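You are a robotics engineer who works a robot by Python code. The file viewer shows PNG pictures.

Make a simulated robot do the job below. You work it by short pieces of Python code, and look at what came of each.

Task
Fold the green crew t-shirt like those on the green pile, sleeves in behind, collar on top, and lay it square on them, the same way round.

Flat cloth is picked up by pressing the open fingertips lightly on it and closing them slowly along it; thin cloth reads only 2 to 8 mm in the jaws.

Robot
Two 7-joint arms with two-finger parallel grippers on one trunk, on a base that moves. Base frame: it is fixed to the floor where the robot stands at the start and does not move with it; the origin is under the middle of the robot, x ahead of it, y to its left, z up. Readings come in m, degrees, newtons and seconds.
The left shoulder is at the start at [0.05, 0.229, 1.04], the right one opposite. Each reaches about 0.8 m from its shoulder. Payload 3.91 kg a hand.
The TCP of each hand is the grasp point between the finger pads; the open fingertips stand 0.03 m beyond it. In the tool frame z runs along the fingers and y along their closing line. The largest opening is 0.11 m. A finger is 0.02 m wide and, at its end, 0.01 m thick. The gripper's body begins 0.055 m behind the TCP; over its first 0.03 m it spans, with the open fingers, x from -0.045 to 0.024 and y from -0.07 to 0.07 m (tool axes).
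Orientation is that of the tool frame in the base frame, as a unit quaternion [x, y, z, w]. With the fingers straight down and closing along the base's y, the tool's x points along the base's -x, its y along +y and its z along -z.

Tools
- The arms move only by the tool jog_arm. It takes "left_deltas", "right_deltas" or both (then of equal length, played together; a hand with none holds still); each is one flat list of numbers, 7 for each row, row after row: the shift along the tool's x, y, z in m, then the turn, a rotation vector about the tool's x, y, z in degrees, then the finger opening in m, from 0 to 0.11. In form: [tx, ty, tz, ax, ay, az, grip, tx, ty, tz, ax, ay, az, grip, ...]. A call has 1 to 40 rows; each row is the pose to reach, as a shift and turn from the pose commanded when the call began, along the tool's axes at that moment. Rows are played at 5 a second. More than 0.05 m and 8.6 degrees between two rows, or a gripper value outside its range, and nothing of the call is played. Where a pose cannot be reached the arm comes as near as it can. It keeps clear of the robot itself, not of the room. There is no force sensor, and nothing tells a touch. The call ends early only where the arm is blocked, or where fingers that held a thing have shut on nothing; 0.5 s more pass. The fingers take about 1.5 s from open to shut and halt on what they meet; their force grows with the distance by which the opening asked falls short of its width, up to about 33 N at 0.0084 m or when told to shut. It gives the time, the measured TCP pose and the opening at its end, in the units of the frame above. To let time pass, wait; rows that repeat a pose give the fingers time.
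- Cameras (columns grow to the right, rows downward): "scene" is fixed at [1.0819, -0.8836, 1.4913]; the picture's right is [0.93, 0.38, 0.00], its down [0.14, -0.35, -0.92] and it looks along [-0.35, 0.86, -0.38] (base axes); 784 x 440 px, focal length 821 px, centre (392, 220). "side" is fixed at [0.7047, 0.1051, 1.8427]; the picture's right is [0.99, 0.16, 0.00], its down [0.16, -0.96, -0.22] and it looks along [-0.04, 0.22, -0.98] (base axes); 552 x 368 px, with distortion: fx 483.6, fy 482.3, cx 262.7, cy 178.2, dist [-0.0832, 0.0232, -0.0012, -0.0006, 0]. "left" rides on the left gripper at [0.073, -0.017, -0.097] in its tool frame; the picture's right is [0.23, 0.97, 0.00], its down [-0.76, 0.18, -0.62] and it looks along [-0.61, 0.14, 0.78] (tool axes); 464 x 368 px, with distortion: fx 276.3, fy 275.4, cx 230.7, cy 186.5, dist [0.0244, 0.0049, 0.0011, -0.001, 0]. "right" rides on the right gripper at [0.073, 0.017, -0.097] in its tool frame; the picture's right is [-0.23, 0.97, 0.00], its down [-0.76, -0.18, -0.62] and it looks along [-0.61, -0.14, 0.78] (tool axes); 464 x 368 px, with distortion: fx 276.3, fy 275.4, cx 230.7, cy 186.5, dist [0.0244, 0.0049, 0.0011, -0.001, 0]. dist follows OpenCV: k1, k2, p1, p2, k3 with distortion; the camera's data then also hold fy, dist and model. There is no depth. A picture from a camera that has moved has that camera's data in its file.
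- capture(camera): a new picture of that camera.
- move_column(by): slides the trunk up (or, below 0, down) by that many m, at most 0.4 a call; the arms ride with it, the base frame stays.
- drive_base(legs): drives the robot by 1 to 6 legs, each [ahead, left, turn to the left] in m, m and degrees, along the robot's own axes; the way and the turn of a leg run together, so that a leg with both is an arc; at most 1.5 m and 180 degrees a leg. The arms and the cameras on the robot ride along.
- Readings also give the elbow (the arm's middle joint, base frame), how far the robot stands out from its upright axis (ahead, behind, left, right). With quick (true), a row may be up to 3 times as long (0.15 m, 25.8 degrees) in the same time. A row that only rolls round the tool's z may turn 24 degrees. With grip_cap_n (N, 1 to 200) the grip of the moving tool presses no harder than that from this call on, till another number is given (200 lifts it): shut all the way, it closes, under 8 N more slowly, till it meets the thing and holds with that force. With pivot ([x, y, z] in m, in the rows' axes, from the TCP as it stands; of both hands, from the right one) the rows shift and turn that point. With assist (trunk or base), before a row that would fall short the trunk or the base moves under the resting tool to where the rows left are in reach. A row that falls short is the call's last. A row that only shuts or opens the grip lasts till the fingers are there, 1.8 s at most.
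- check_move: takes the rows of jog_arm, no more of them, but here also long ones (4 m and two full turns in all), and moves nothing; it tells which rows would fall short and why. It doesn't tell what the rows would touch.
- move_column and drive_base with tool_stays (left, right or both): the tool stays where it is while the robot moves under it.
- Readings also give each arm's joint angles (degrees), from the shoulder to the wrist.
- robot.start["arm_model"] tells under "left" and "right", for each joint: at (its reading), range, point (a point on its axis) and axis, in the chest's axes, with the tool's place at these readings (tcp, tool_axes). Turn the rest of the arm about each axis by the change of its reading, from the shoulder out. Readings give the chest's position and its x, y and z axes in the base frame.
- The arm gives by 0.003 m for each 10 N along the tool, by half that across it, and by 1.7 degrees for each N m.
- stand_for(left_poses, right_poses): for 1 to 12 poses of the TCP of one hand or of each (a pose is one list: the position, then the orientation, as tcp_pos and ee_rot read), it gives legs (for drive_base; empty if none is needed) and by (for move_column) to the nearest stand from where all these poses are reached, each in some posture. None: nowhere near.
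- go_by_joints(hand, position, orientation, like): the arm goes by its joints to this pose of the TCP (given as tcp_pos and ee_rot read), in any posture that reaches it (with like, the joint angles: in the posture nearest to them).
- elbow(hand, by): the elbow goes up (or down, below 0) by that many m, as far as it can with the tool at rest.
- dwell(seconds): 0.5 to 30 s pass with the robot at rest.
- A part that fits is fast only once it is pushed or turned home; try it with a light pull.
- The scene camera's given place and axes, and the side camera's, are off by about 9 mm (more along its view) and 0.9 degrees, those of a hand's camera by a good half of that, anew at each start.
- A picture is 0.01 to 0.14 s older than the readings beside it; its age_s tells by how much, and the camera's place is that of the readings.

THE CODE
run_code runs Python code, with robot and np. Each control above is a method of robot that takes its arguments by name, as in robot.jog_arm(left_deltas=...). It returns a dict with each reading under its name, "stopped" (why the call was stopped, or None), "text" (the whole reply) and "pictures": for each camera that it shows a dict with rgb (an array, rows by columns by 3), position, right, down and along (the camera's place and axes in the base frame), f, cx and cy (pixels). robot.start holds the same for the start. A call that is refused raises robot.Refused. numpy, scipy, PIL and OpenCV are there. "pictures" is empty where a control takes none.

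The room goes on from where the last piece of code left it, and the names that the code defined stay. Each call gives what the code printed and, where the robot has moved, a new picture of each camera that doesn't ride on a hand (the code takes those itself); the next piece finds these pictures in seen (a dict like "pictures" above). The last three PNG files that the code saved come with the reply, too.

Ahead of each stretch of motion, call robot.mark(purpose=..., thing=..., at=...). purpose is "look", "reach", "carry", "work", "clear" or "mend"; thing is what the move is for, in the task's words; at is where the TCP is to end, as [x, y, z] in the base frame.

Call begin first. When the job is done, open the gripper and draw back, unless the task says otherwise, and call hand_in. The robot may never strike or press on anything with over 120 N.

Request:
begin()

```text
The code runs in /workdir/runs/start0.
time: 0.0
left_tcp_pos: [0.3523, 0.3171, 1.1522]
left_ee_rot: [-0.004, 1.0, -0.001, 0.002]
left_opening: 0.1102
left_joint angles: [-6.3, 134.2, 33.8, 96.5, 137.8, -102.8, 29.1]
left_elbow: [0.091, 0.4441, 1.26]
right_tcp_pos: [0.4115, -0.0519, 1.167]
right_ee_rot: [-0.004, 1.0, 0.001, -0.002]
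right_opening: 0.1102
right_joint angles: [148.8, 11.5, -118.8, 73.4, -32.5, 98.3, -129.7]
right_elbow: [0.218, -0.2731, 1.2972]
trunk travel left (down, up): [-0.26, 0.243]
robot x, y, heading: [0.0012, 0.0023, 0.1]
stands out: [0.46, 0.3, 0.52, 0.35]
chest position: [-0.0001, -0.0, 1.0396]
chest axes: [[1.0, 0.0, 0.0], [0.0, 1.0, 0.0], [0.0, 0.0, 1.0]]
at 0 s; pictures: scene, side
```

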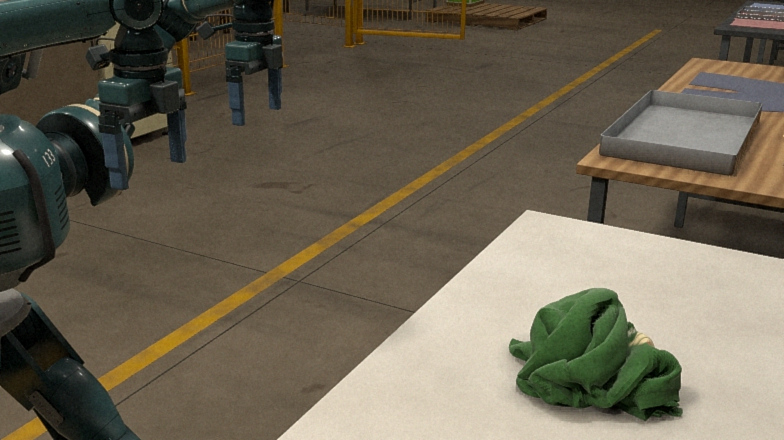

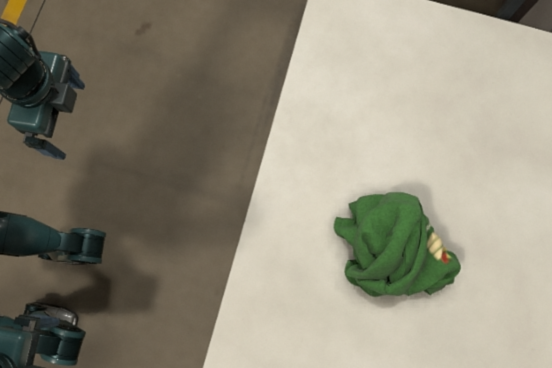

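```python
from PIL import Image
import cv2, json
print({k:v for k,v in robot.start.items() if k not in('pictures',)})
def save(p,name,s=1):
    im=Image.fromarray(p['rgb'])
    if s!=1: im=im.resize((int(im.width*s),int(im.height*s)),Image.LANCZOS)
    im.save(name)
P={}
for c in ['scene','side','left','right']:
    r=robot.capture(camera=c)
    P[c]=r['pictures'][c]
    print(c,{k:v for k,v in P[c].items() if k!='rgb'})
save(P['left'],'l.png',2);save(P['right'],'r.png',2);save(P['side'],'s.png',2)
```

```text
{'stopped': None, 'text': 'time: 0.0\nleft_tcp_pos: [0.3523, 0.3171, 1.1522]\nleft_ee_rot: [-0.004, 1.0, -0.001, 0.002]\nleft_opening: 0.1102\nleft_joint angles: [-6.3, 134.2, 33.8, 96.5, 137.8, -102.8, 29.1]\nleft_elbow: [0.091, 0.4441, 1.26]\nright_tcp_pos: [0.4115, -0.0519, 1.167]\nright_ee_rot: [-0.004, 1.0, 0.001, -0.002]\nright_opening: 0.1102\nright_joint angles: [148.8, 11.5, -118.8, 73.4, -32.5, 98.3, -129.7]\nright_elbow: [0.218, -0.2731, 1.2972]\ntrunk travel left (down, up): [-0.26, 0.243]\nrobot x, y, heading: [0.0012, 0.0023, 0.1]\nstands out: [0.46, 0.3, 0.52, 0.35]\nchest position: [-0.0001, -0.0, 1.0396]\nchest axes: [[1.0, 0.0, 0.0], [0.0, 1.0, 0.0], [0.0, 0.0, 1.0]]', 'time': 0.0, 'left_tcp_pos': [0.3523, 0.3171, 1.1522], 'left_ee_rot': [-0.004, 1.0, -0.001, 0.002], 'left_opening': 0.1102, 'left_joint angles': [-6.3, 134.2, 33.8, 96.5, 137.8, -102.8, 29.1], 'left_elbow': [0.091, 0.4441, 1.26], 'right_tcp_pos': [0.4115, -0.0519, 1.167], 'right_ee_rot': [-0.004, 1.0, 0.001, -0.002], 'right_opening': 0.1102, 'right_joint angles': [148.8, 11.5, -118.8, 73.4, -32.5, 98.3, -129.7], 'right_elbow': [0.218, -0.2731, 1.2972], 'trunk travel left (down, up)': [-0.26, 0.243], 'robot x, y, heading': [0.0012, 0.0023, 0.1], 'stands out': [0.46, 0.3, 0.52, 0.35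], 'chest position': [-0.0001, -0.0, 1.0396], 'chest axes': [[1.0, 0.0, 0.0], [0.0, 1.0, 0.0], [0.0, 0.0, 1.0]], 'arm_model': {'left': {'at': [-6.34, 134.15, 33.79, 96.46, 137.83, -102.77, 29.09], 'range': [[-66.0, 170.0], [-23.0, 147.0], [-147.0, 147.0], [2.0, 144.0], [-164.0, 164.0], [-115.0, 115.0], [-172.0, 172.0]], 'point': [[0.05, 0.1646, 0.0], [0.05, 0.229, 0.0], [0.0572, 0.2957, 0.0644], [0.0913, 0.4437, 0.2207], [0.1769, 0.4124, 0.2567], [0.3515, 0.3174, 0.3026], [0.3517, 0.3173, 0.2476]], 'axis': [[0.0, -1.0, 0.0], [0.9939, 0.0, -0.1105], [-0.0769, -0.7175, -0.6923], [0.4869, 0.5789, -0.6541], [-0.8559, 0.4657, -0.2249], [-0.4779, -0.8784, -0.0001], [-0.0035, 0.0018, 1.0]], 'slides': [False, False, False, False, False, False, False], 'tcp': [0.3522, 0.317, 0.1126], 'tool_axes': [[-0.9999, -0.0094, -0.0035], [-0.0094, 1.0, -0.0018], [0.0035, -0.0018, -1.0]]}, 'right': {'at': [148.76, 11.47, -118.75, 73.4, -32.5, 98.31, -129.69], 'range': [[-66.0, 170.0], [-23.0, 147.0], [-147.0, 147.0], [2.0, 144.0], [-164.0, 164.0], [-115.0, 115.0], [-172.0, 172.0]], 'point': [[0.05, -0.1646, 0.0], [0.05, -0.229, 0.0], [0.0973, -0.2475, 0.0779], [0.2176, -0.2735, 0.2577], [0.2846, -0.2086, 0.2881], [0.4123, -0.0522, 0.3173], [0.412, -0.0521, 0.2623]], 'axis': [[0.0, -1.0, 0.0], [0.855, 0.0, -0.5187], [0.5083, -0.1989, 0.8379], [-0.6999, 0.4714, 0.5365], [0.626, 0.7666, 0.1431], [-0.775, 0.6319, 0.0057], [-0.0053, 0.0026, -1.0]], 'slides': [False, False, False, False, False, False, False], 'tcp': [0.4113, -0.0517, 0.1273], 'tool_axes': [[-0.9999, -0.0088, 0.0053], [-0.0088, 1.0, 0.0026], [-0.0053, 0.0026, -1.0]]}}}
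scene {'position': array([ 1.0819, -0.8836,  1.4913]), 'right': array([0.9257, 0.3781, 0.    ]), 'down': array([ 0.1445, -0.3537, -0.9241]), 'along': array([-0.3495,  0.8555, -0.382 ]), 'f': 821.1, 'cx': 392.0, 'cy': 220.0, 'age_s': 0.046}
side {'position': array([0.7047, 0.1051, 1.8427]), 'right': array([0.9868, 0.1617, 0.    ]), 'down': array([ 0.1577, -0.9623, -0.2214]), 'along': array([-0.0358,  0.2185, -0.9752]), 'f': 483.6, 'cx': 262.7, 'cy': 178.2, 'fy': 482.3, 'dist': array([-0.0832,  0.0232, -0.0012, -0.0006,  0.    ]), 'model': 'radial', 'age_s': 0.019}
left {'position': array([0.2794, 0.2992, 1.2482]), 'right': array([-0.2362,  0.9718, -0.0022]), 'down': array([0.7574, 0.1855, 0.626 ]), 'along': array([ 0.6088,  0.1462, -0.7798]), 'f': 276.3, 'cx': 230.7, 'cy': 186.5, 'fy': 275.4, 'dist': array([ 0.0244,  0.0049,  0.0011, -0.001 ,  0.    ]), 'model': 'radial', 'age_s': 0.048}
right {'position': array([ 0.3386, -0.0364,  1.2646]), 'right': array([0.2188, 0.9758, 0.0017]), 'down': array([ 0.766 , -0.1728,  0.6191]), 'along': array([ 0.6044, -0.1342, -0.7853]), 'f': 276.3, 'cx': 230.7, 'cy': 186.5, 'fy': 275.4, 'dist': array([ 0.0244,  0.0049,  0.0011, -0.001 ,  0.    ]), 'model': 'radial', 'age_s': 0.048}
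at 0 s; pictures: l.png, r.png, s.png
```

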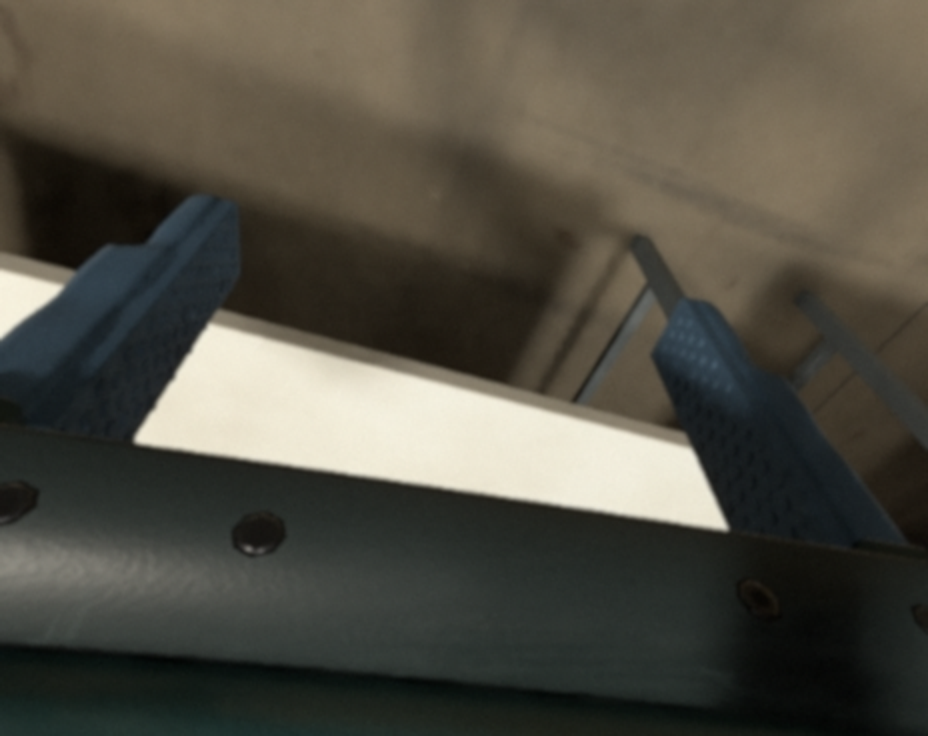

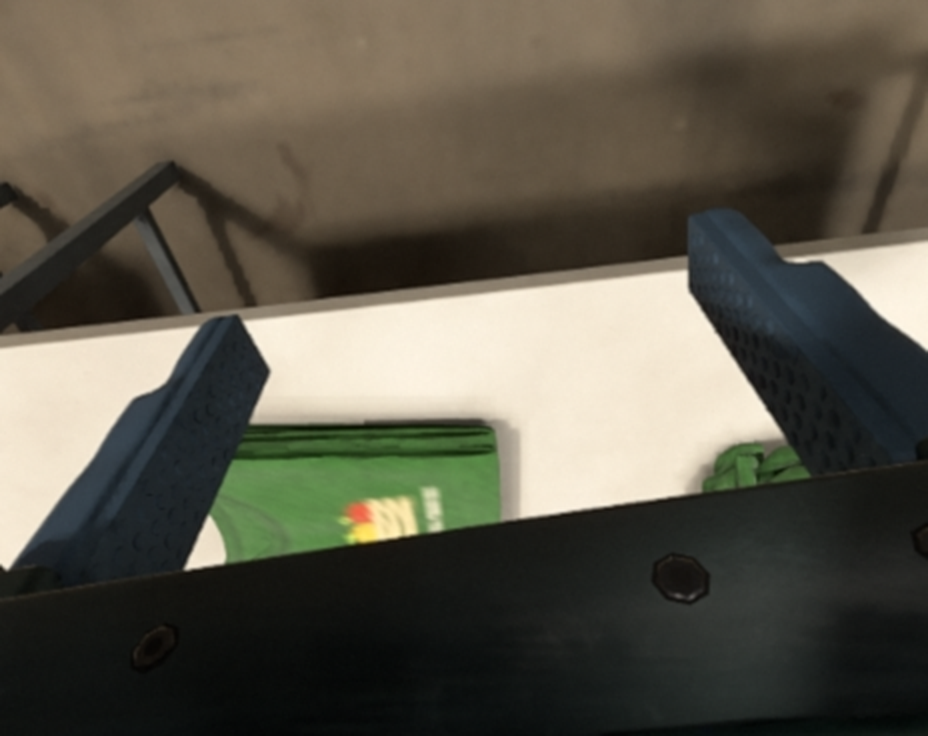

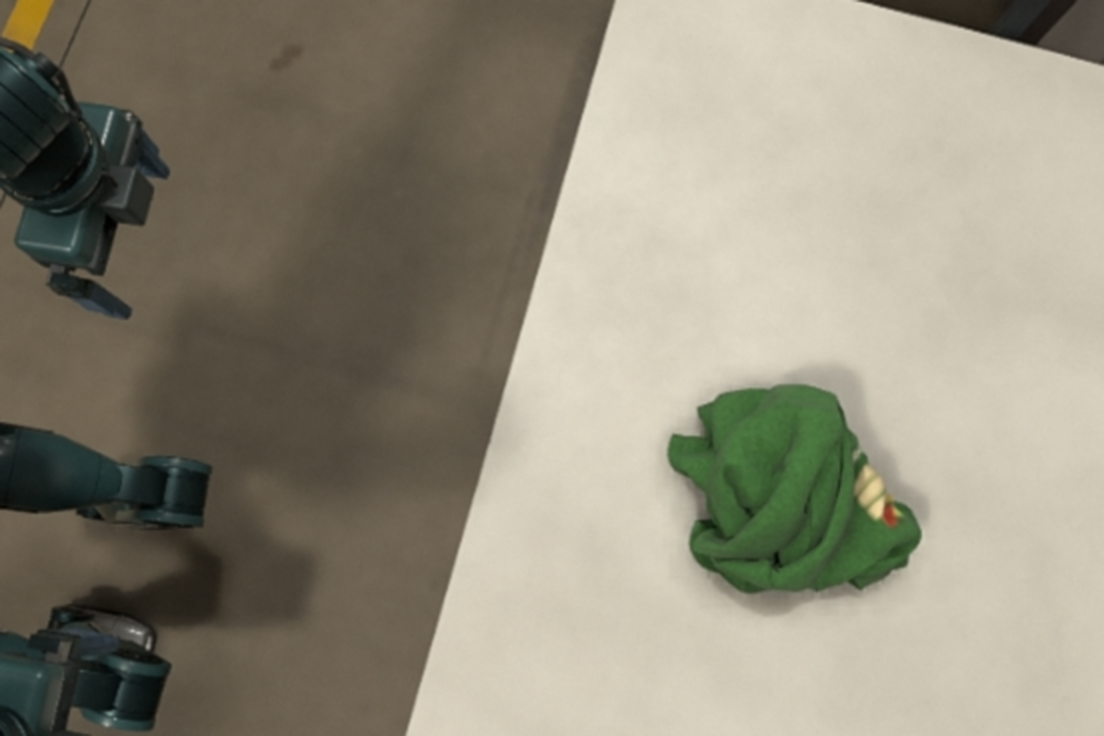

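```python
from scipy.spatial.transform import Rotation as Rot, Slerp
def Kd(p):
    K=np.array([[p['f'],0,p['cx']],[0,p.get('fy',p['f']),p['cy']],[0,0,1.]])
    return K,np.array(p.get('dist',np.zeros(5)),float)
def Rc(p):
    M=np.array([p['right'],p['down'],p['along']],float)
    u,s,vt=np.linalg.svd(M); return u@vt
def ray(p,u,v):
    K,d=Kd(p)
    x=cv2.undistortPoints(np.array([[[u,v]]],float),K,d)[0,0]
    r=Rc(p).T@np.array([x[0],x[1],1.]); return r/np.linalg.norm(r)
def hit(p,u,v,z):
    r=ray(p,u,v); o=np.array(p['position']); return o+r*(z-o[2])/r[2]
def proj(p,X):
    K,d=Kd(p); X=np.atleast_2d(np.array(X,float))
    Xc=(X-p['position'])@Rc(p).T
    return cv2.projectPoints(Xc,np.zeros(3),np.zeros(3),K,d)[0][:,0]
def tri(obs):
    A=np.zeros((3,3));b=np.zeros(3)
    for p,u,v in obs:
        r=ray(p,u,v);M=np.eye(3)-np.outer(r,r);A+=M;b+=M@p['position']
    X=np.linalg.solve(A,b)
    return X,[np.round(proj(p,X)[0]-[u,v],1) for p,u,v in obs]
np.set_printoptions(precision=4,suppress=True,linewidth=150)
for z in [0.7,0.75,0.8,0.85,0.9]:
    print(z)
    print(' scene',hit(P['scene'],528,210,z),hit(P['scene'],278,439,z),hit(P['scene'],783,258,z))
    print(' side',hit(P['side'],307.5,0,z),hit(P['side'],203.5,367,z),hit(P['side'],429,0,z),hit(P['side'],551,32,z))
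    print(' right',hit(P['right'],0,173,z),hit(P['right'],463,120,z),'left',hit(P['left'],0,135,z),hit(P['left'],345,223,z))
print(tri([(P['scene'],509,345),(P['side'],335,222)]))
print(tri([(P['scene'],641,340),(P['side'],435,245)]))
save(P['scene'],'sc.png',2)
```

```text
0.7
 scene [0.6596 1.085  0.7   ] [0.5286 0.0086 0.7   ] [1.2645 1.0149 0.7   ]
 side [0.7019 0.8644 0.7   ] [ 0.6019 -0.0927  0.7   ] [1.0266 0.9223 0.7   ] [1.3663 0.8872 0.7   ]
 right [ 0.6069 -0.6749  0.7   ] [0.7042 0.396  0.7   ] left [ 0.686  -0.1195  0.7   ] [0.7593 0.7476 0.7   ]
0.75
 scene [0.6863 0.9606 0.75  ] [ 0.5636 -0.0478  0.75  ] [1.253  0.8949 0.75  ]
 side [0.7021 0.8311 0.75  ] [ 0.6064 -0.0841  0.75  ] [1.0125 0.8865 0.75  ] [1.3374 0.853  0.75  ]
 right [ 0.5831 -0.6184  0.75  ] [0.6718 0.3577 0.75  ] left [ 0.6489 -0.0813  0.75  ] [0.7155 0.7067 0.75  ]
0.8
 scene [0.7129 0.8362 0.8   ] [ 0.5985 -0.1041  0.8   ] [1.2414 0.775  0.8   ]
 side [0.7022 0.7979 0.8   ] [ 0.6109 -0.0754  0.8   ] [0.9984 0.8508 0.8   ] [1.3084 0.8188 0.8   ]
 right [ 0.5593 -0.5618  0.8   ] [0.6394 0.3194 0.8   ] left [ 0.6118 -0.0431  0.8   ] [0.6718 0.6658 0.8   ]
0.85
 scene [0.7396 0.7118 0.85  ] [ 0.6335 -0.1605  0.85  ] [1.2299 0.655  0.85  ]
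 side [0.7023 0.7647 0.85  ] [ 0.6154 -0.0667  0.85  ] [0.9843 0.815  0.85  ] [1.2795 0.7846 0.85  ]
 right [ 0.5356 -0.5053  0.85  ] [0.6071 0.2811 0.85  ] left [ 0.5747 -0.0049  0.85  ] [0.628  0.6249 0.85  ]
0.9
 scene [0.7663 0.5874 0.9   ] [ 0.6685 -0.2169  0.9   ] [1.2184 0.535  0.9   ]
 side [0.7024 0.7315 0.9   ] [ 0.6199 -0.0581  0.9   ] [0.9703 0.7793 0.9   ] [1.2505 0.7504 0.9   ]
 right [ 0.5118 -0.4487  0.9   ] [0.5747 0.2428 0.9   ] left [0.5377 0.0333 0.9   ] [0.5842 0.584  0.9   ]
(array([0.829 , 0.2654, 0.7928]), [array([ 5.9, -0.7]), array([-4.4,  0.8])])
(array([1.0307, 0.241 , 0.8619]), [array([ 5.2, -1.2]), array([-3.9,  0.5])])
at 0 s; pictures: sc.png
```

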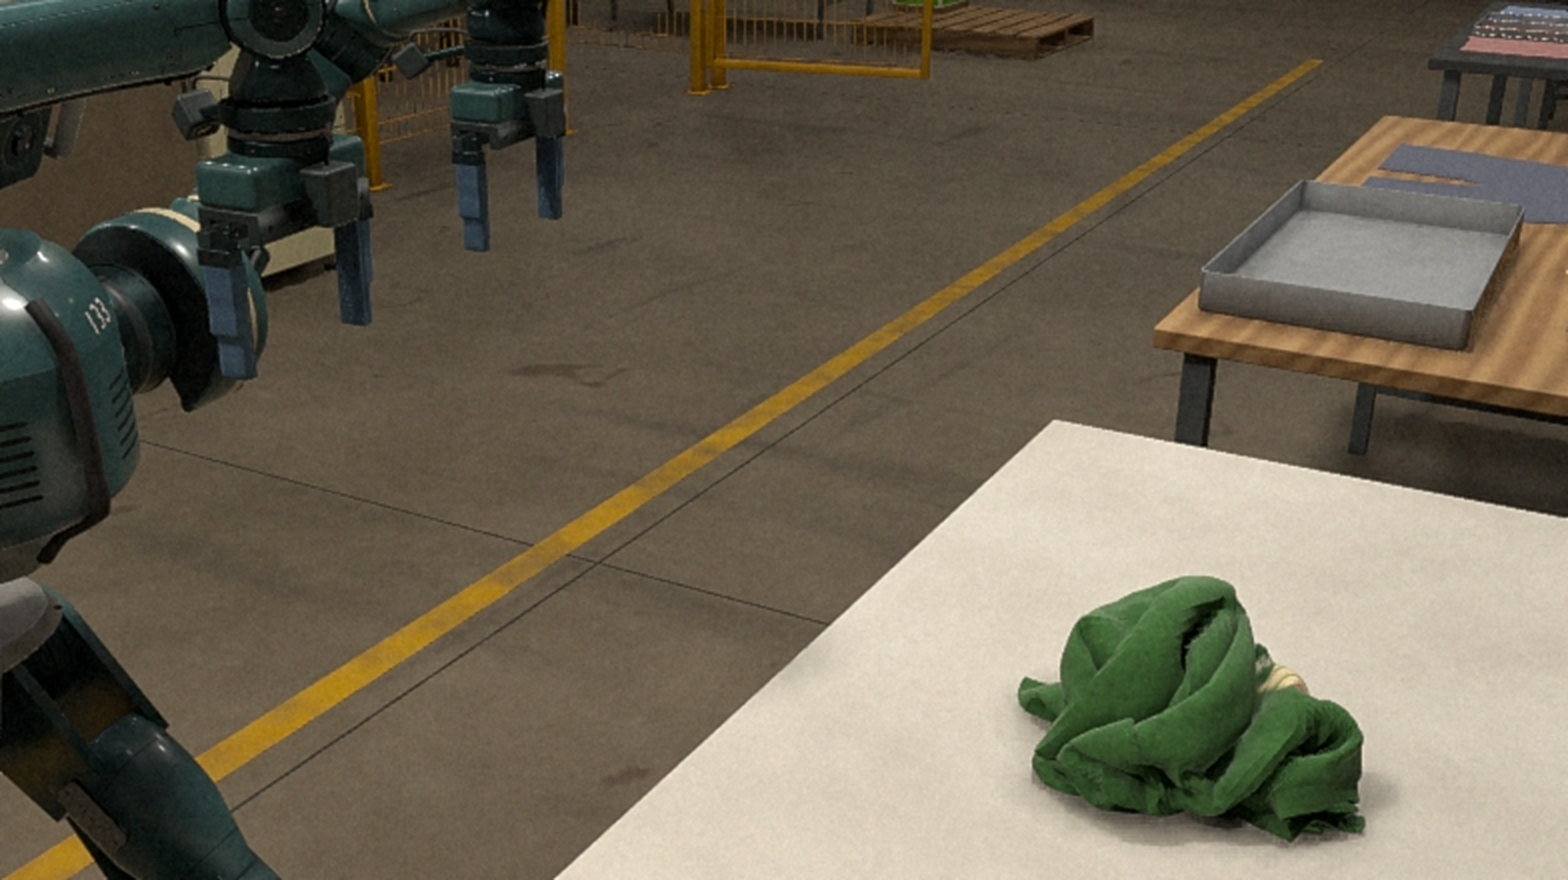

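```python
import time
def hity(p,u,v,y):
    r=ray(p,u,v); o=np.array(p['position']); return o+r*(y-o[1])/r[1]
for uv in [(69,220),(20,290),(83,360),(138,438),(132,160)]:
    print(uv,hity(P['scene'],*uv,0.0),hity(P['scene'],*uv,-0.08))
for z in [0.1,0.3,0.5]:
    print(z,hit(P['side'],105,245,z),hit(P['side'],85,345,z))
for uv in [(248,222),(250,260),(122,228),(113,278),(105,258),(180,257),(215,255)]:
    print(uv,hit(P['right'],*uv,0.82))
# fingertips in fixed cams
r=robot.start
for h in ['left','right']:
    R=Rot.from_quat(r[h+'_ee_rot']); t=np.array(r[h+'_tcp_pos'])
    for s in (-1,1):
        X=t+R.apply([0,s*0.06,0.03]); print(h,s,X,proj(P['scene'],X),proj(P['side'],X))
Image.fromarray(P['right']['rgb'][195:300,80:280]).resize((1200,630),Image.BICUBIC).save('r.png')
Image.fromarray(P['side']['rgb'][175:315,320:480]).resize((1120,980),Image.BICUBIC).save('s.png')
Image.fromarray(P['scene']['rgb'][275:430,495:700]).resize((1230,930),Image.BICUBIC).save('sc.png')
```

```text
(69, 220) [0.1897 0.     1.0137] [ 0.2705 -0.08    1.0569]
(20, 290) [0.0598 0.     0.8687] [ 0.1523 -0.08    0.9251]
(83, 360) [0.1708 0.     0.761 ] [ 0.2533 -0.08    0.8271]
(138, 438) [0.2629 0.     0.6313] [ 0.3371 -0.08    0.7092]
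(132, 160) [0.3241 0.     1.1264] [ 0.3927 -0.08    1.1594]
0.1 [0.118  0.1578 0.1   ] [ 0.1253 -0.1966  0.1   ]
0.3 [0.1853 0.1517 0.3   ] [ 0.1918 -0.162   0.3   ]
0.5 [0.2527 0.1457 0.5   ] [ 0.2583 -0.1274  0.5   ]
(248, 222) [ 0.7903 -0.0965  0.82  ]
(250, 260) [ 0.9288 -0.1167  0.82  ]
(122, 228) [ 0.7449 -0.3838  0.82  ]
(113, 278) [ 0.922  -0.4966  0.82  ]
(105, 258) [ 0.8371 -0.4752  0.82  ]
(180, 257) [ 0.8767 -0.289   0.82  ]
(215, 255) [ 0.889  -0.1999  0.82  ]
left -1 [0.3529 0.257  1.1223] [[246.2127 119.573 ]] [[ 57.1278 151.278 ]]
left 1 [0.3519 0.377  1.1221] [[281.1758 103.0098]] [[75.5429 81.288 ]]
right -1 [ 0.4119 -0.1118  1.1369] [[130.1289 186.3335]] [[ 30.5294 405.6061]]
right 1 [0.4109 0.0082 1.1371] [[186.1681 158.3651]] [[ 49.3682 319.4228]]
at 0 s; pictures: r.png, s.png, sc.png
```

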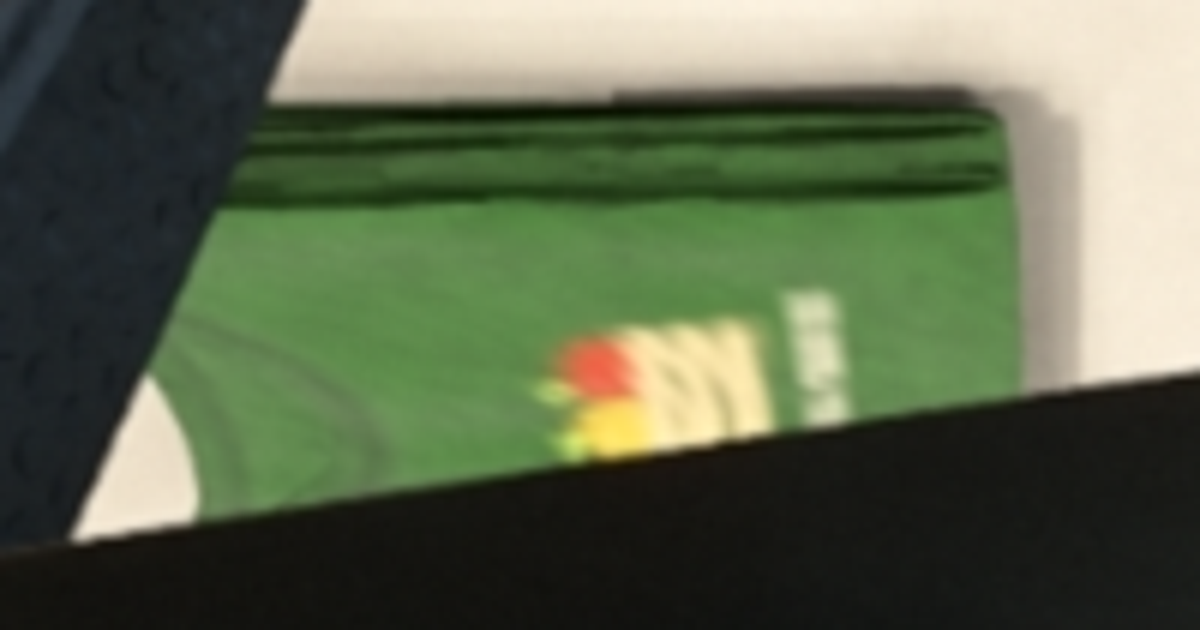

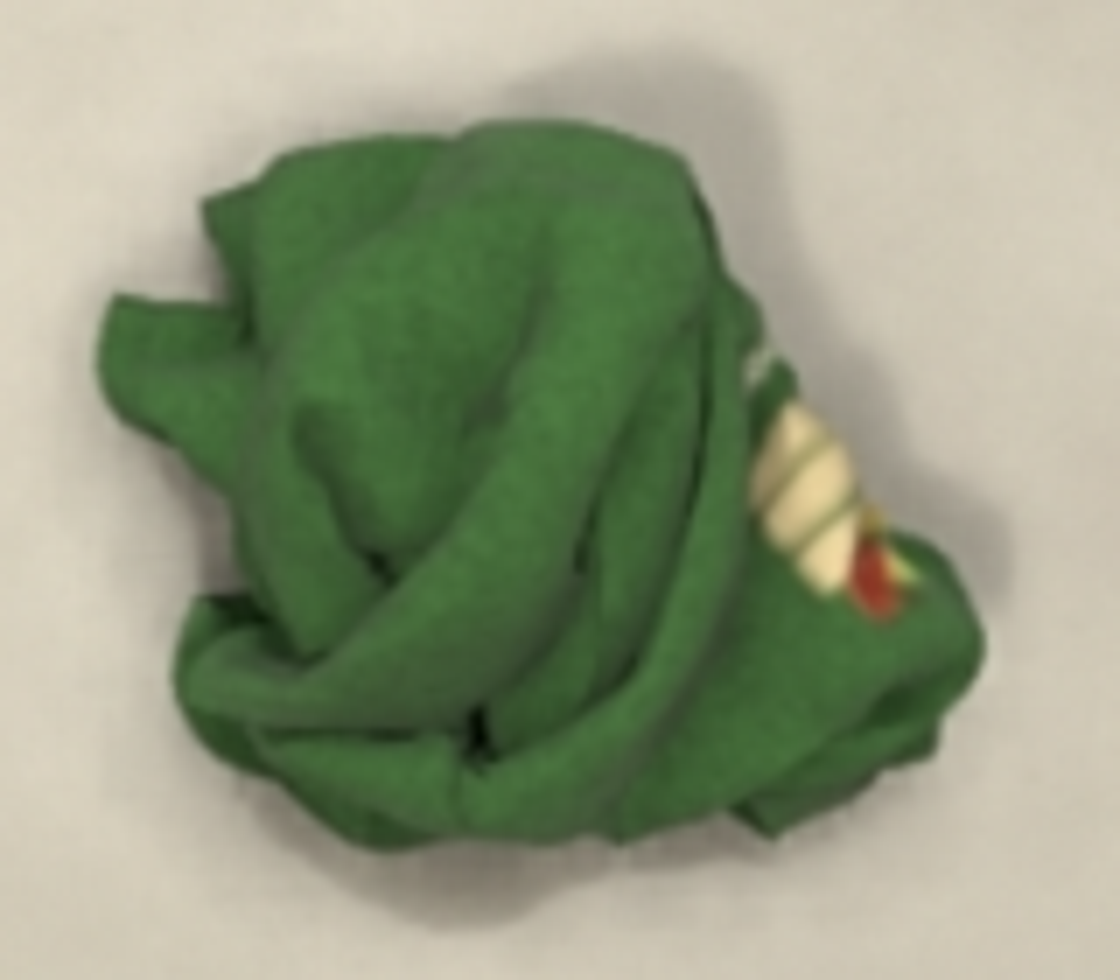

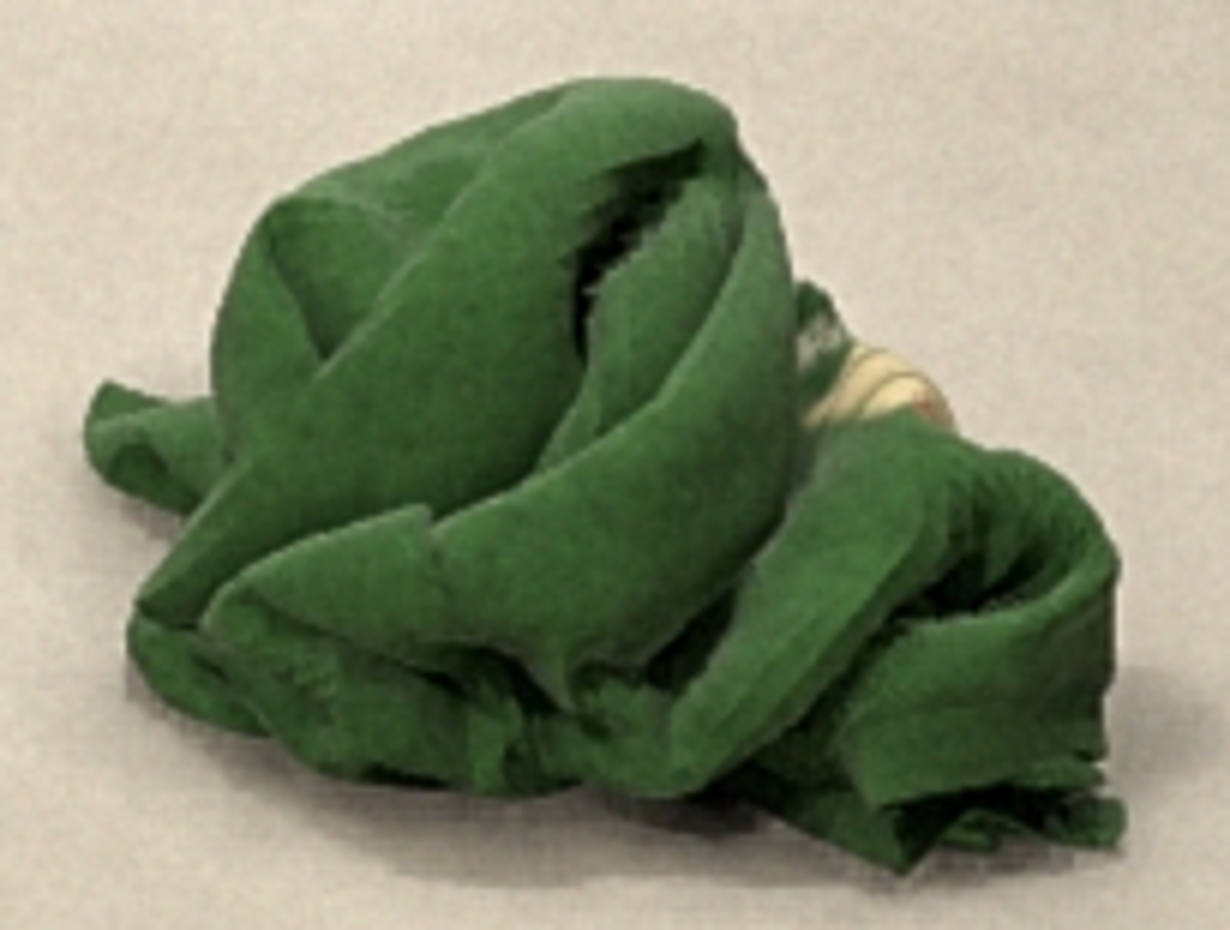

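```python
S=dict(robot.start)
def upd(r,show=True):
    global S
    S.update({k:v for k,v in r.items() if k not in('pictures',)})
    if show:
        print('t',S['time'],'stopped',r.get('stopped'),'base',S['robot x, y, heading'],'chest',S['chest position'],'out',S['stands out'])
        for h in('left','right'):
            print(' ',h,S[h+'_tcp_pos'],S[h+'_ee_rot'],'open',S[h+'_opening'],'q',S[h+'_joint angles'],'el',S[h+'_elbow'])
    return r
def cap(*cs):
    for c in cs:
        P[c]=robot.capture(camera=c)['pictures'][c]
    return [P[c] for c in cs]
def crop(p,box,name,s=4):
    x0,y0,x1,y1=box
    Image.fromarray(p['rgb'][y0:y1,x0:x1]).resize((int((x1-x0)*s),int((y1-y0)*s)),Image.BICUBIC).save(name)
P0=dict(P)
robot.mark(purpose='reach',thing='green crew t-shirt',at=[0.62,0.33,1.27])
upd(robot.move_column(by=0.12))
upd(robot.drive_base(legs=[[0.25,0.06,-6]]))
cap('left','right','scene','side')
P1=dict(P)
save(P['left'],'l.png',2);save(P['right'],'r.png',2.5)
```

```text
t 2.0 stopped None base [0.0012, 0.0023, 0.1] chest [0.0003, -0.0, 1.1595] out [0.46, 0.3, 0.52, 0.35]
  left [0.3525, 0.3169, 1.2714] [-0.005, 1.0, -0.001, 0.001] open 0.1102 q [-6.4, 134.1, 33.8, 96.5, 137.8, -102.7, 29.1] el [0.0922, 0.444, 1.38]
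  right [0.4118, -0.052, 1.2862] [-0.004, 1.0, 0.001, -0.002] open 0.1102 q [148.7, 11.5, -118.8, 73.5, -32.5, 98.3, -129.7] el [0.218, -0.274, 1.417]
t 4.2 stopped None base [0.2517, 0.0457, -5.8] chest [0.2526, 0.0472, 1.1595] out [0.46, 0.3, 0.52, 0.35]
  left [0.6354, 0.3263, 1.2717] [0.046, 0.999, -0.001, 0.002] open 0.1102 q [-6.4, 134.2, 33.8, 96.4, 137.8, -102.8, 29.1] el [0.3891, 0.479, 1.3798]
  right [0.6563, -0.0465, 1.2865] [0.047, 0.999, 0.001, -0.003] open 0.1102 q [148.8, 11.4, -118.8, 73.4, -32.5, 98.3, -129.7] el [0.44, -0.247, 1.4168]
at 4 s; pictures: scene, side, l.png, r.png
```

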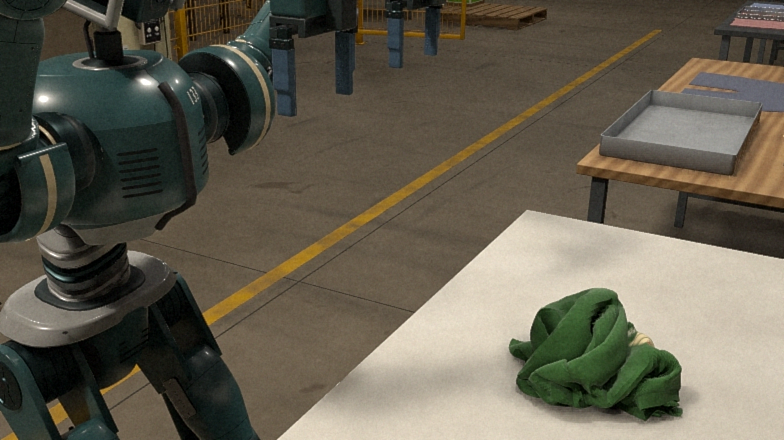

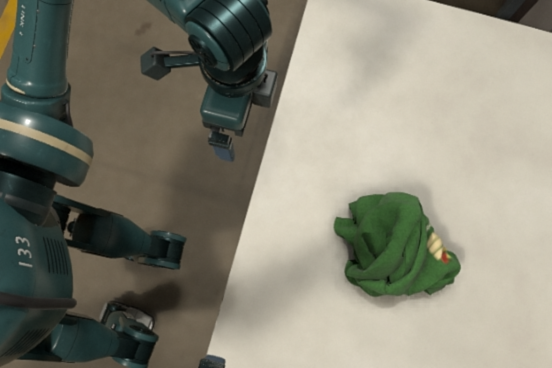

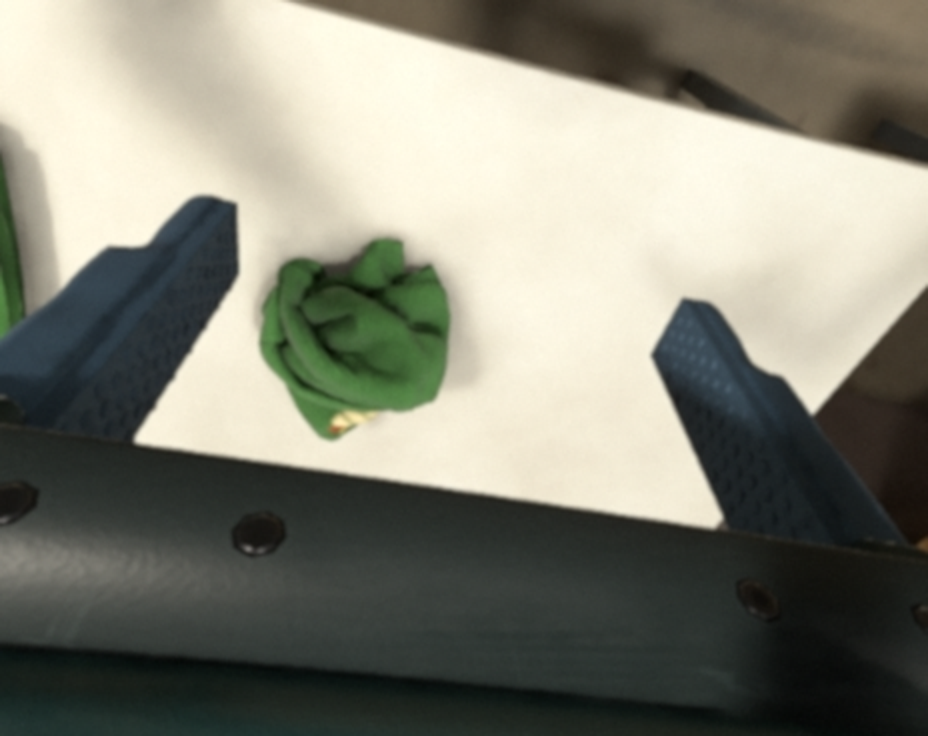

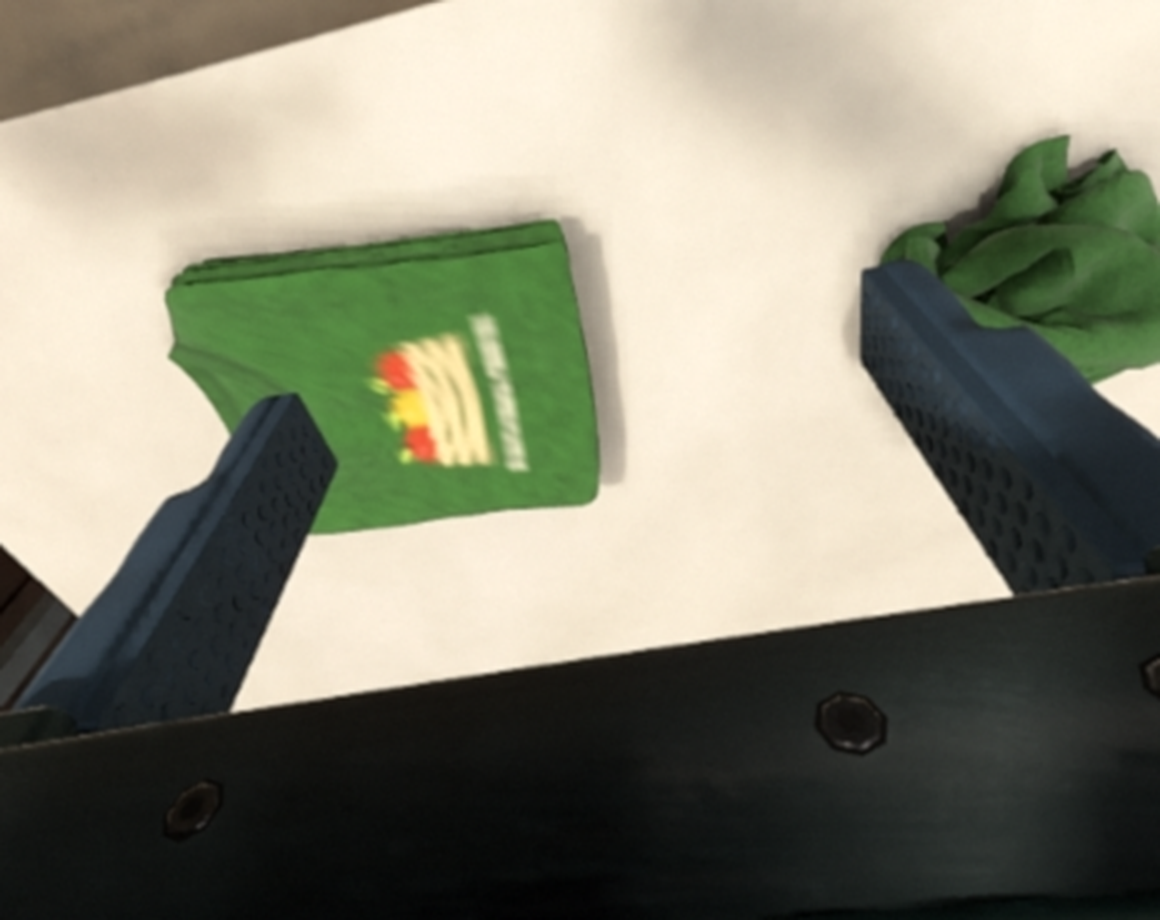

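```python
# apple centre in both right pictures
print('apple',tri([(P0['right'],80+598/6-0.5,195+367/6-0.5),(P1['right'],397/2.5-0.5,369/2.5-0.5)]))
print('text start',tri([(P0['right'],80+810/6-0.5,195+293/6-0.5),(P1['right'],482/2.5-0.5,316/2.5-0.5)]))
print('tip',tri([(P1['left'],402/2-.5,240/2-.5),(P1['right'],1069/2.5-.5,135/2.5-.5),(P1['side'],320+117/7-.5,175+296/7-.5),(P1['scene'],495+107/6-.5,275+380/6-.5)]))
print('tip2',tri([(P1['left'],431/2-.5,264/2-.5),(P1['right'],1114/2.5-.5,150/2.5-.5),(P1['side'],320+204/7-.5,175+203/7-.5)]))
for z in (0.81,0.83):
    pts=[hit(P1['right'],u/2.5-.5,v/2.5-.5,z) for u,v in [(165,292),(170,355),(565,243),(597,503),(312,534)]]
    print(z,pts)
for z in (0.77,0.785,0.80):
    print(z,'R',hit(P1['right'],0,48.5,z),hit(P1['right'],180,0,z),hit(P1['right'],0,218,z),hit(P1['right'],30,246,z))
    print(z,'L',hit(P1['left'],143,0,z),hit(P1['left'],463,85,z),hit(P1['left'],463,144,z),hit(P1['left'],407,207,z))
    print(z,'R0',hit(P0['right'],0,173,z),hit(P0['right'],463,120,z),'L0',hit(P0['left'],0,135,z),hit(P0['left'],345,223,z))
for z in [0.3,0.5,0.6]:
    print(z,hit(P['side'],185,250,z),hit(P['side'],157,345,z))
for uv in [(175,275),(215,340),(255,435)]:
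    print(uv,hity(P['scene'],*uv,-0.08),hity(P['scene'],*uv,0.05),hity(P['scene'],*uv,0.18))
crop(P1['right'],(55,75,255,225),'r.png',6)
crop(P1['left'],(120,110,240,230),'l.png',8)
crop(P1['right'],(344,40,464,160),'r2.png',8)
```

```text
apple (array([ 0.8247, -0.2679,  0.859 ]), [array([-0.3,  0.1]), array([ 0.3, -0.1])])
text start (array([ 0.8025, -0.178 ,  0.8576]), [array([-0.5,  0.2]), array([ 0.6, -0.2])])
tip (array([0.8305, 0.2833, 0.8014]), [array([-0.7, -1.1]), array([-5.6,  1.1]), array([-3.2, -2.5]), array([ 6.5, -3.1])])
tip2 (array([0.8557, 0.3178, 0.8073]), [array([-0.8,  0.4]), array([-3.4,  2.8]), array([-1.8, -3.2])])
0.81 [array([ 0.7145, -0.4457,  0.81  ]), array([ 0.7675, -0.483 ,  0.81  ]), array([ 0.7829, -0.1005,  0.81  ]), array([ 1.0691, -0.1629,  0.81  ]), array([ 1.0099, -0.4844,  0.81  ])]
0.83 [array([ 0.71 , -0.431,  0.83 ]), array([ 0.7612, -0.467 ,  0.83  ]), array([ 0.776 , -0.0978,  0.83  ]), array([ 1.0522, -0.158 ,  0.83  ]), array([ 0.9951, -0.4684,  0.83  ])]
0.77 R [ 0.5658 -0.4995  0.77  ] [ 0.6015 -0.1258  0.77  ] [ 0.9367 -0.8783  0.77  ] [ 1.0711 -0.8911  0.77  ]
0.77 L [0.634  0.1673 0.77  ] [0.6969 0.8269 0.77  ] [0.8274 0.9201 0.77  ] [1.0418 0.8993 0.77  ]
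0.77 R0 [ 0.5736 -0.5957  0.77  ] [0.6589 0.3424 0.77  ] L0 [ 0.6341 -0.066   0.77  ] [0.698  0.6904 0.77  ]
0.785 R [ 0.5662 -0.4879  0.785 ] [ 0.6011 -0.1233  0.785 ] [ 0.9282 -0.8574  0.785 ] [ 1.0593 -0.87    0.785 ]
0.785 L [0.6322 0.1711 0.785 ] [0.6935 0.8141 0.785 ] [0.8207 0.9049 0.785 ] [1.0297 0.8847 0.785 ]
0.785 R0 [ 0.5665 -0.5788  0.785 ] [0.6491 0.3309 0.785 ] L0 [ 0.623  -0.0545  0.785 ] [0.6849 0.6781 0.785 ]
0.8 R [ 0.5667 -0.4763  0.8   ] [ 0.6008 -0.1208  0.8   ] [ 0.9196 -0.8366  0.8   ] [ 1.0474 -0.8488  0.8   ]
0.8 L [0.6304 0.1748 0.8   ] [0.6901 0.8013 0.8   ] [0.814  0.8898 0.8   ] [1.0177 0.8701 0.8   ]
0.8 R0 [ 0.5593 -0.5618  0.8   ] [0.6394 0.3194 0.8   ] L0 [ 0.6118 -0.0431  0.8   ] [0.6718 0.6658 0.8   ]
0.3 [0.4425 0.1793 0.3   ] [ 0.4129 -0.1222  0.3   ]
0.5 [0.4765 0.1697 0.5   ] [ 0.4507 -0.0928  0.5   ]
0.6 [0.4934 0.1649 0.6   ] [ 0.4697 -0.078   0.6   ]
(175, 275) [ 0.4402 -0.08    1.0038] [0.3364 0.05   0.925 ] [0.2326 0.18   0.8461]
(215, 340) [ 0.4946 -0.08    0.916 ] [0.3996 0.05   0.8229] [0.3046 0.18   0.7299]
(255, 435) [ 0.5467 -0.08    0.7747] [0.4601 0.05   0.6588] [0.3735 0.18   0.5429]
at 4 s; pictures: r.png, l.png, r2.png
```

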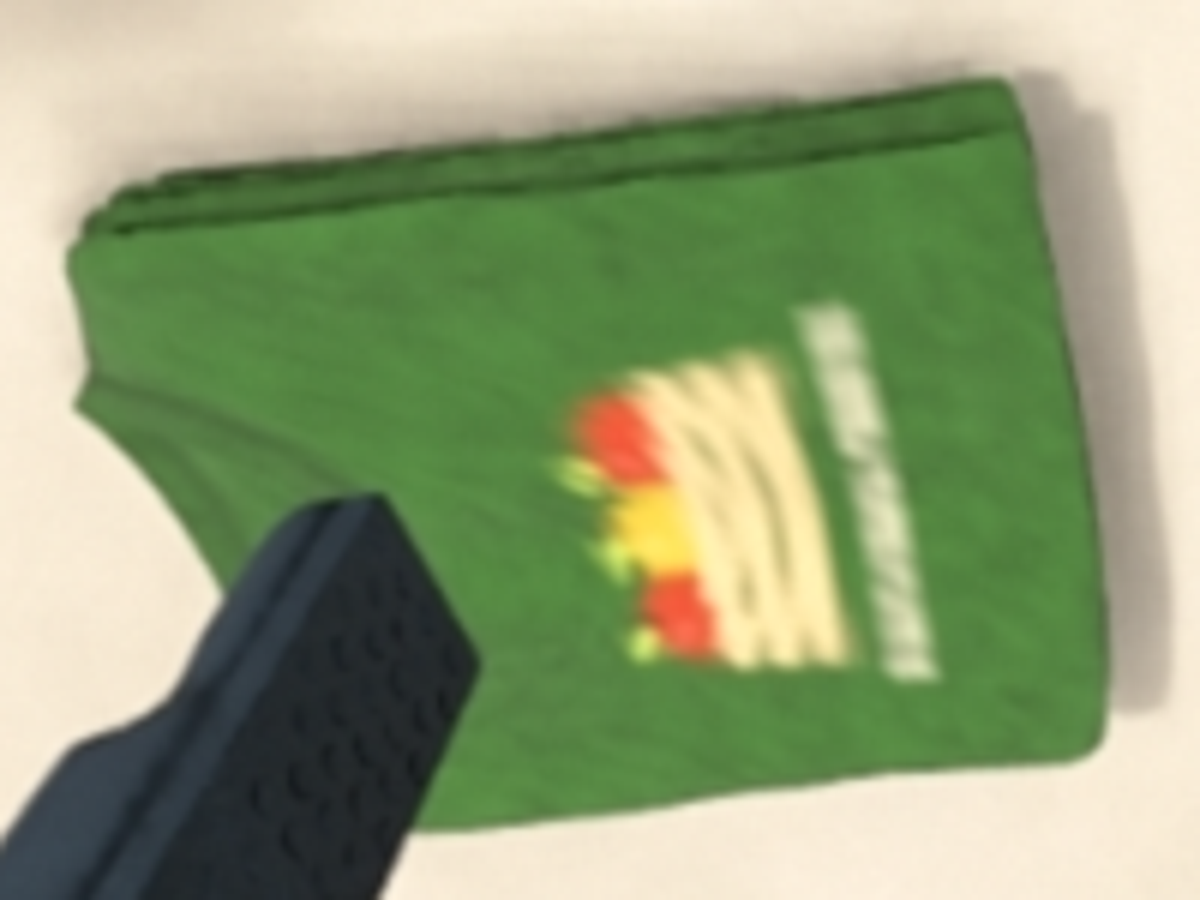

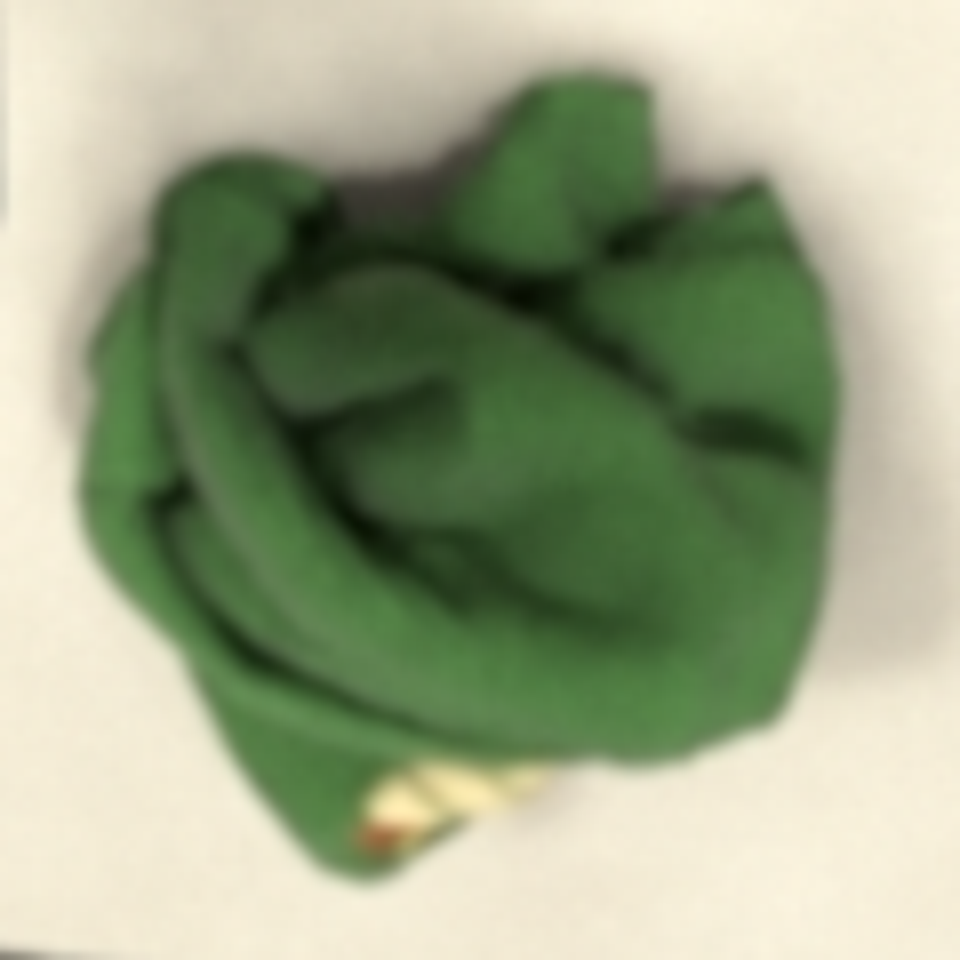

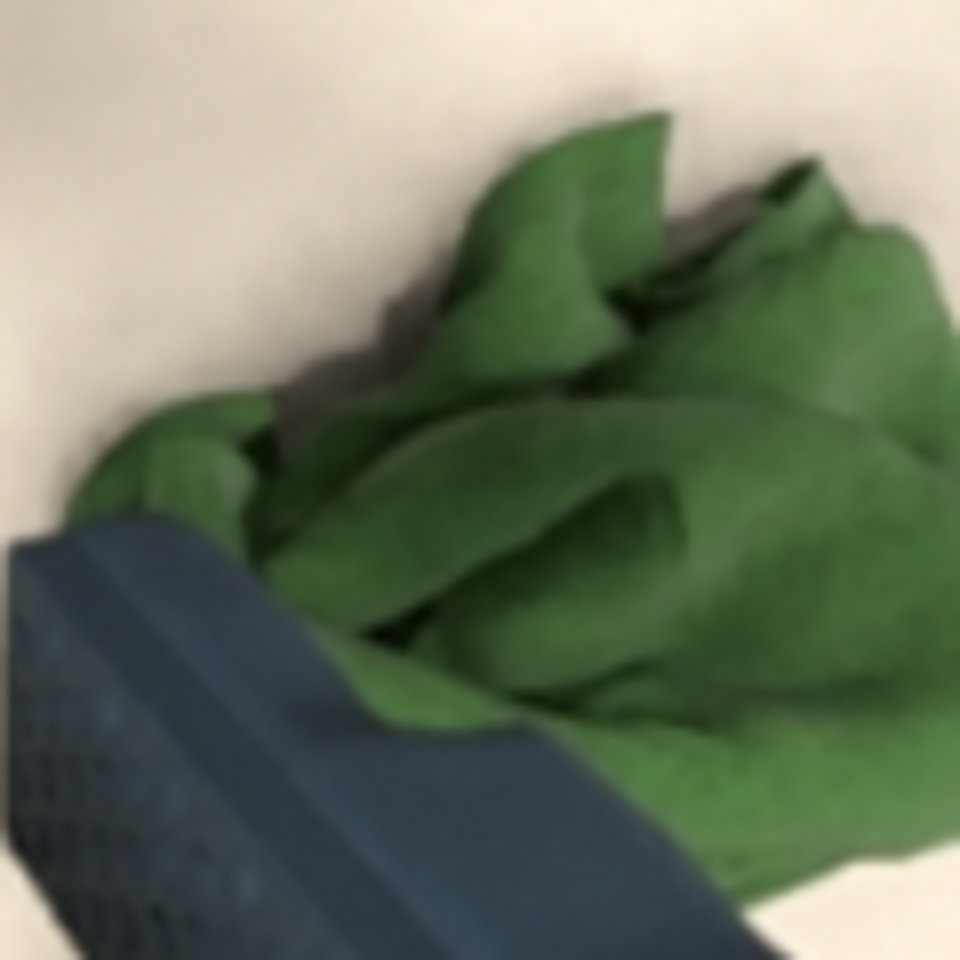

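```python
from scipy.interpolate import PchipInterpolator
TH=np.radians(-5.5); TO=np.array([0.615,0.0,0.0]); ZT=0.792
RT=Rot.from_euler('z',TH)
def W(u,v,z): return TO+RT.apply([u,v,z])      # table frame -> base frame
def T(X): return RT.inv().apply(np.array(X,float)-TO)
R0=Rot.from_quat([0,1,0,0])
def ori(yaw=0,tilt=0,roll=0):
    # yaw: heading (table frame) toward which the fingers lean; tilt from straight down; roll about the fingers
    return RT*Rot.from_euler('z',yaw,degrees=True)*Rot.from_euler('y',-tilt,degrees=True)*R0*Rot.from_euler('z',roll,degrees=True)
def pose(h): return np.array(S[h+'_tcp_pos'],float),Rot.from_quat(S[h+'_ee_rot'])
G={'left':0.11,'right':0.11}
def tip(X,R): return np.array(X)-R.apply([0,0,0.03])   # TCP for a fingertip place
def interp(h,wps,ts,tq):
    p0,r0=pose(h)
    ps=np.array([p0]+[w[0] for w in wps]); rs=Rot.concatenate([r0]+[w[1] for w in wps]); gs=[G[h]]+[w[2] for w in wps]
    pp=PchipInterpolator(ts,ps)(tq); rr=Slerp(ts,rs)(np.clip(tq,ts[0],ts[-1])); gg=np.interp(tq,ts,gs)
    return pp,rr,gg
def rows(h,pp,rr,gg):
    p0,r0=pose(h)
    d=r0.inv().apply(pp-p0); a=np.degrees((r0.inv()*rr).as_rotvec())
    return np.c_[d,a,np.clip(gg,0,0.11)]
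def plan(L=None,R=None,v=0.2,w=36,ease=True,quick=False,nmin=2):
    H={k:x for k,x in(('left',L),('right',R)) if x}
    n=len(next(iter(H.values()))); dur=np.zeros(n)
    for h,wps in H.items():
        p,r=pose(h)
        for i,wp in enumerate(wps):
            dur[i]=max(dur[i],np.linalg.norm(wp[0]-p)/v,np.degrees((r.inv()*wp[1]).magnitude())/w,0.05); p,r=wp[0],wp[1]
    ts=np.r_[0,np.cumsum(dur)]
    N=max(nmin,int(np.ceil(ts[-1]*5))); k=3 if quick else 1
    while True:
        if ease and N>=5:
            wt=np.ones(N); wt[0]=0.5; wt[-2]=0.7; wt[-1]=0.35
        else: wt=np.ones(N)
        tq=np.cumsum(wt)/wt.sum()*ts[-1]; out={}; ok=True
        for h,wps in H.items():
            pp,rr,gg=interp(h,wps,ts,tq); p0,r0=pose(h)
            pa=np.vstack([p0,pp]); ra=Rot.concatenate([r0,rr])
            if np.linalg.norm(np.diff(pa,axis=0),axis=1).max()>0.0485*k or np.degrees((ra[:-1].inv()*ra[1:]).magnitude()).max()>8.3*k: ok=False
            out[h]=(pp,rr,gg)
        if ok: return out
        N+=1
def args(pl,sl=slice(None)):
    return {h+'_deltas':[float(x) for x in rows(h,pp[sl],rr[sl],gg[sl]).ravel()] for h,(pp,rr,gg) in pl.items()}
def chk(pl):
    N=len(next(iter(pl.values()))[0]); idx=np.unique(np.linspace(0,N-1,min(N,40)).round().astype(int))
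    r=robot.check_move(**args(pl,idx)); print('check',N,'rows:',r['text'][:900]); return r
def play(pl,show=True,**kw):
    N=len(next(iter(pl.values()))[0]); k=int(np.ceil(N/40)); 
    for idx in np.array_split(np.arange(N),k):
        r=robot.jog_arm(**args(pl,idx),**kw); upd(r,False)
        for h in pl: G[h]=float(pl[h][2][idx[-1]])
        if r['stopped']: break
    upd(r,show)
    for h in pl:
        p,rr=pose(h); print('  err',h,(p-pl[h][0][-1]).round(4),round(np.degrees((rr.inv()*pl[h][1][-1]).magnitude()),1),'T',T(p))
    extra=[l for l in r['text'].split('\n') if not any(l.startswith(k) for k in('time','left_','right_','trunk','robot x','stands','chest'))]
    if extra: print('  ',extra)
    return r
def go(L=None,R=None,v=0.2,w=36,ease=True,nmin=2,**kw):
    return play(plan(L,R,v,w,ease,kw.get('quick',False),nmin),**kw)
Rg=ori(0,25,0)
gp=np.array([0.842,0.262,ZT])
pre=tip(gp,Rg)-Rg.apply([0,0,0.09])
pl=plan(L=[(pre,Rg,0.07)])
chk(pl); print(pre)
```

```text
check 11 rows: every row is in reach
[0.7915 0.2669 0.9008]
at 4 s; pictures: scene, side
```

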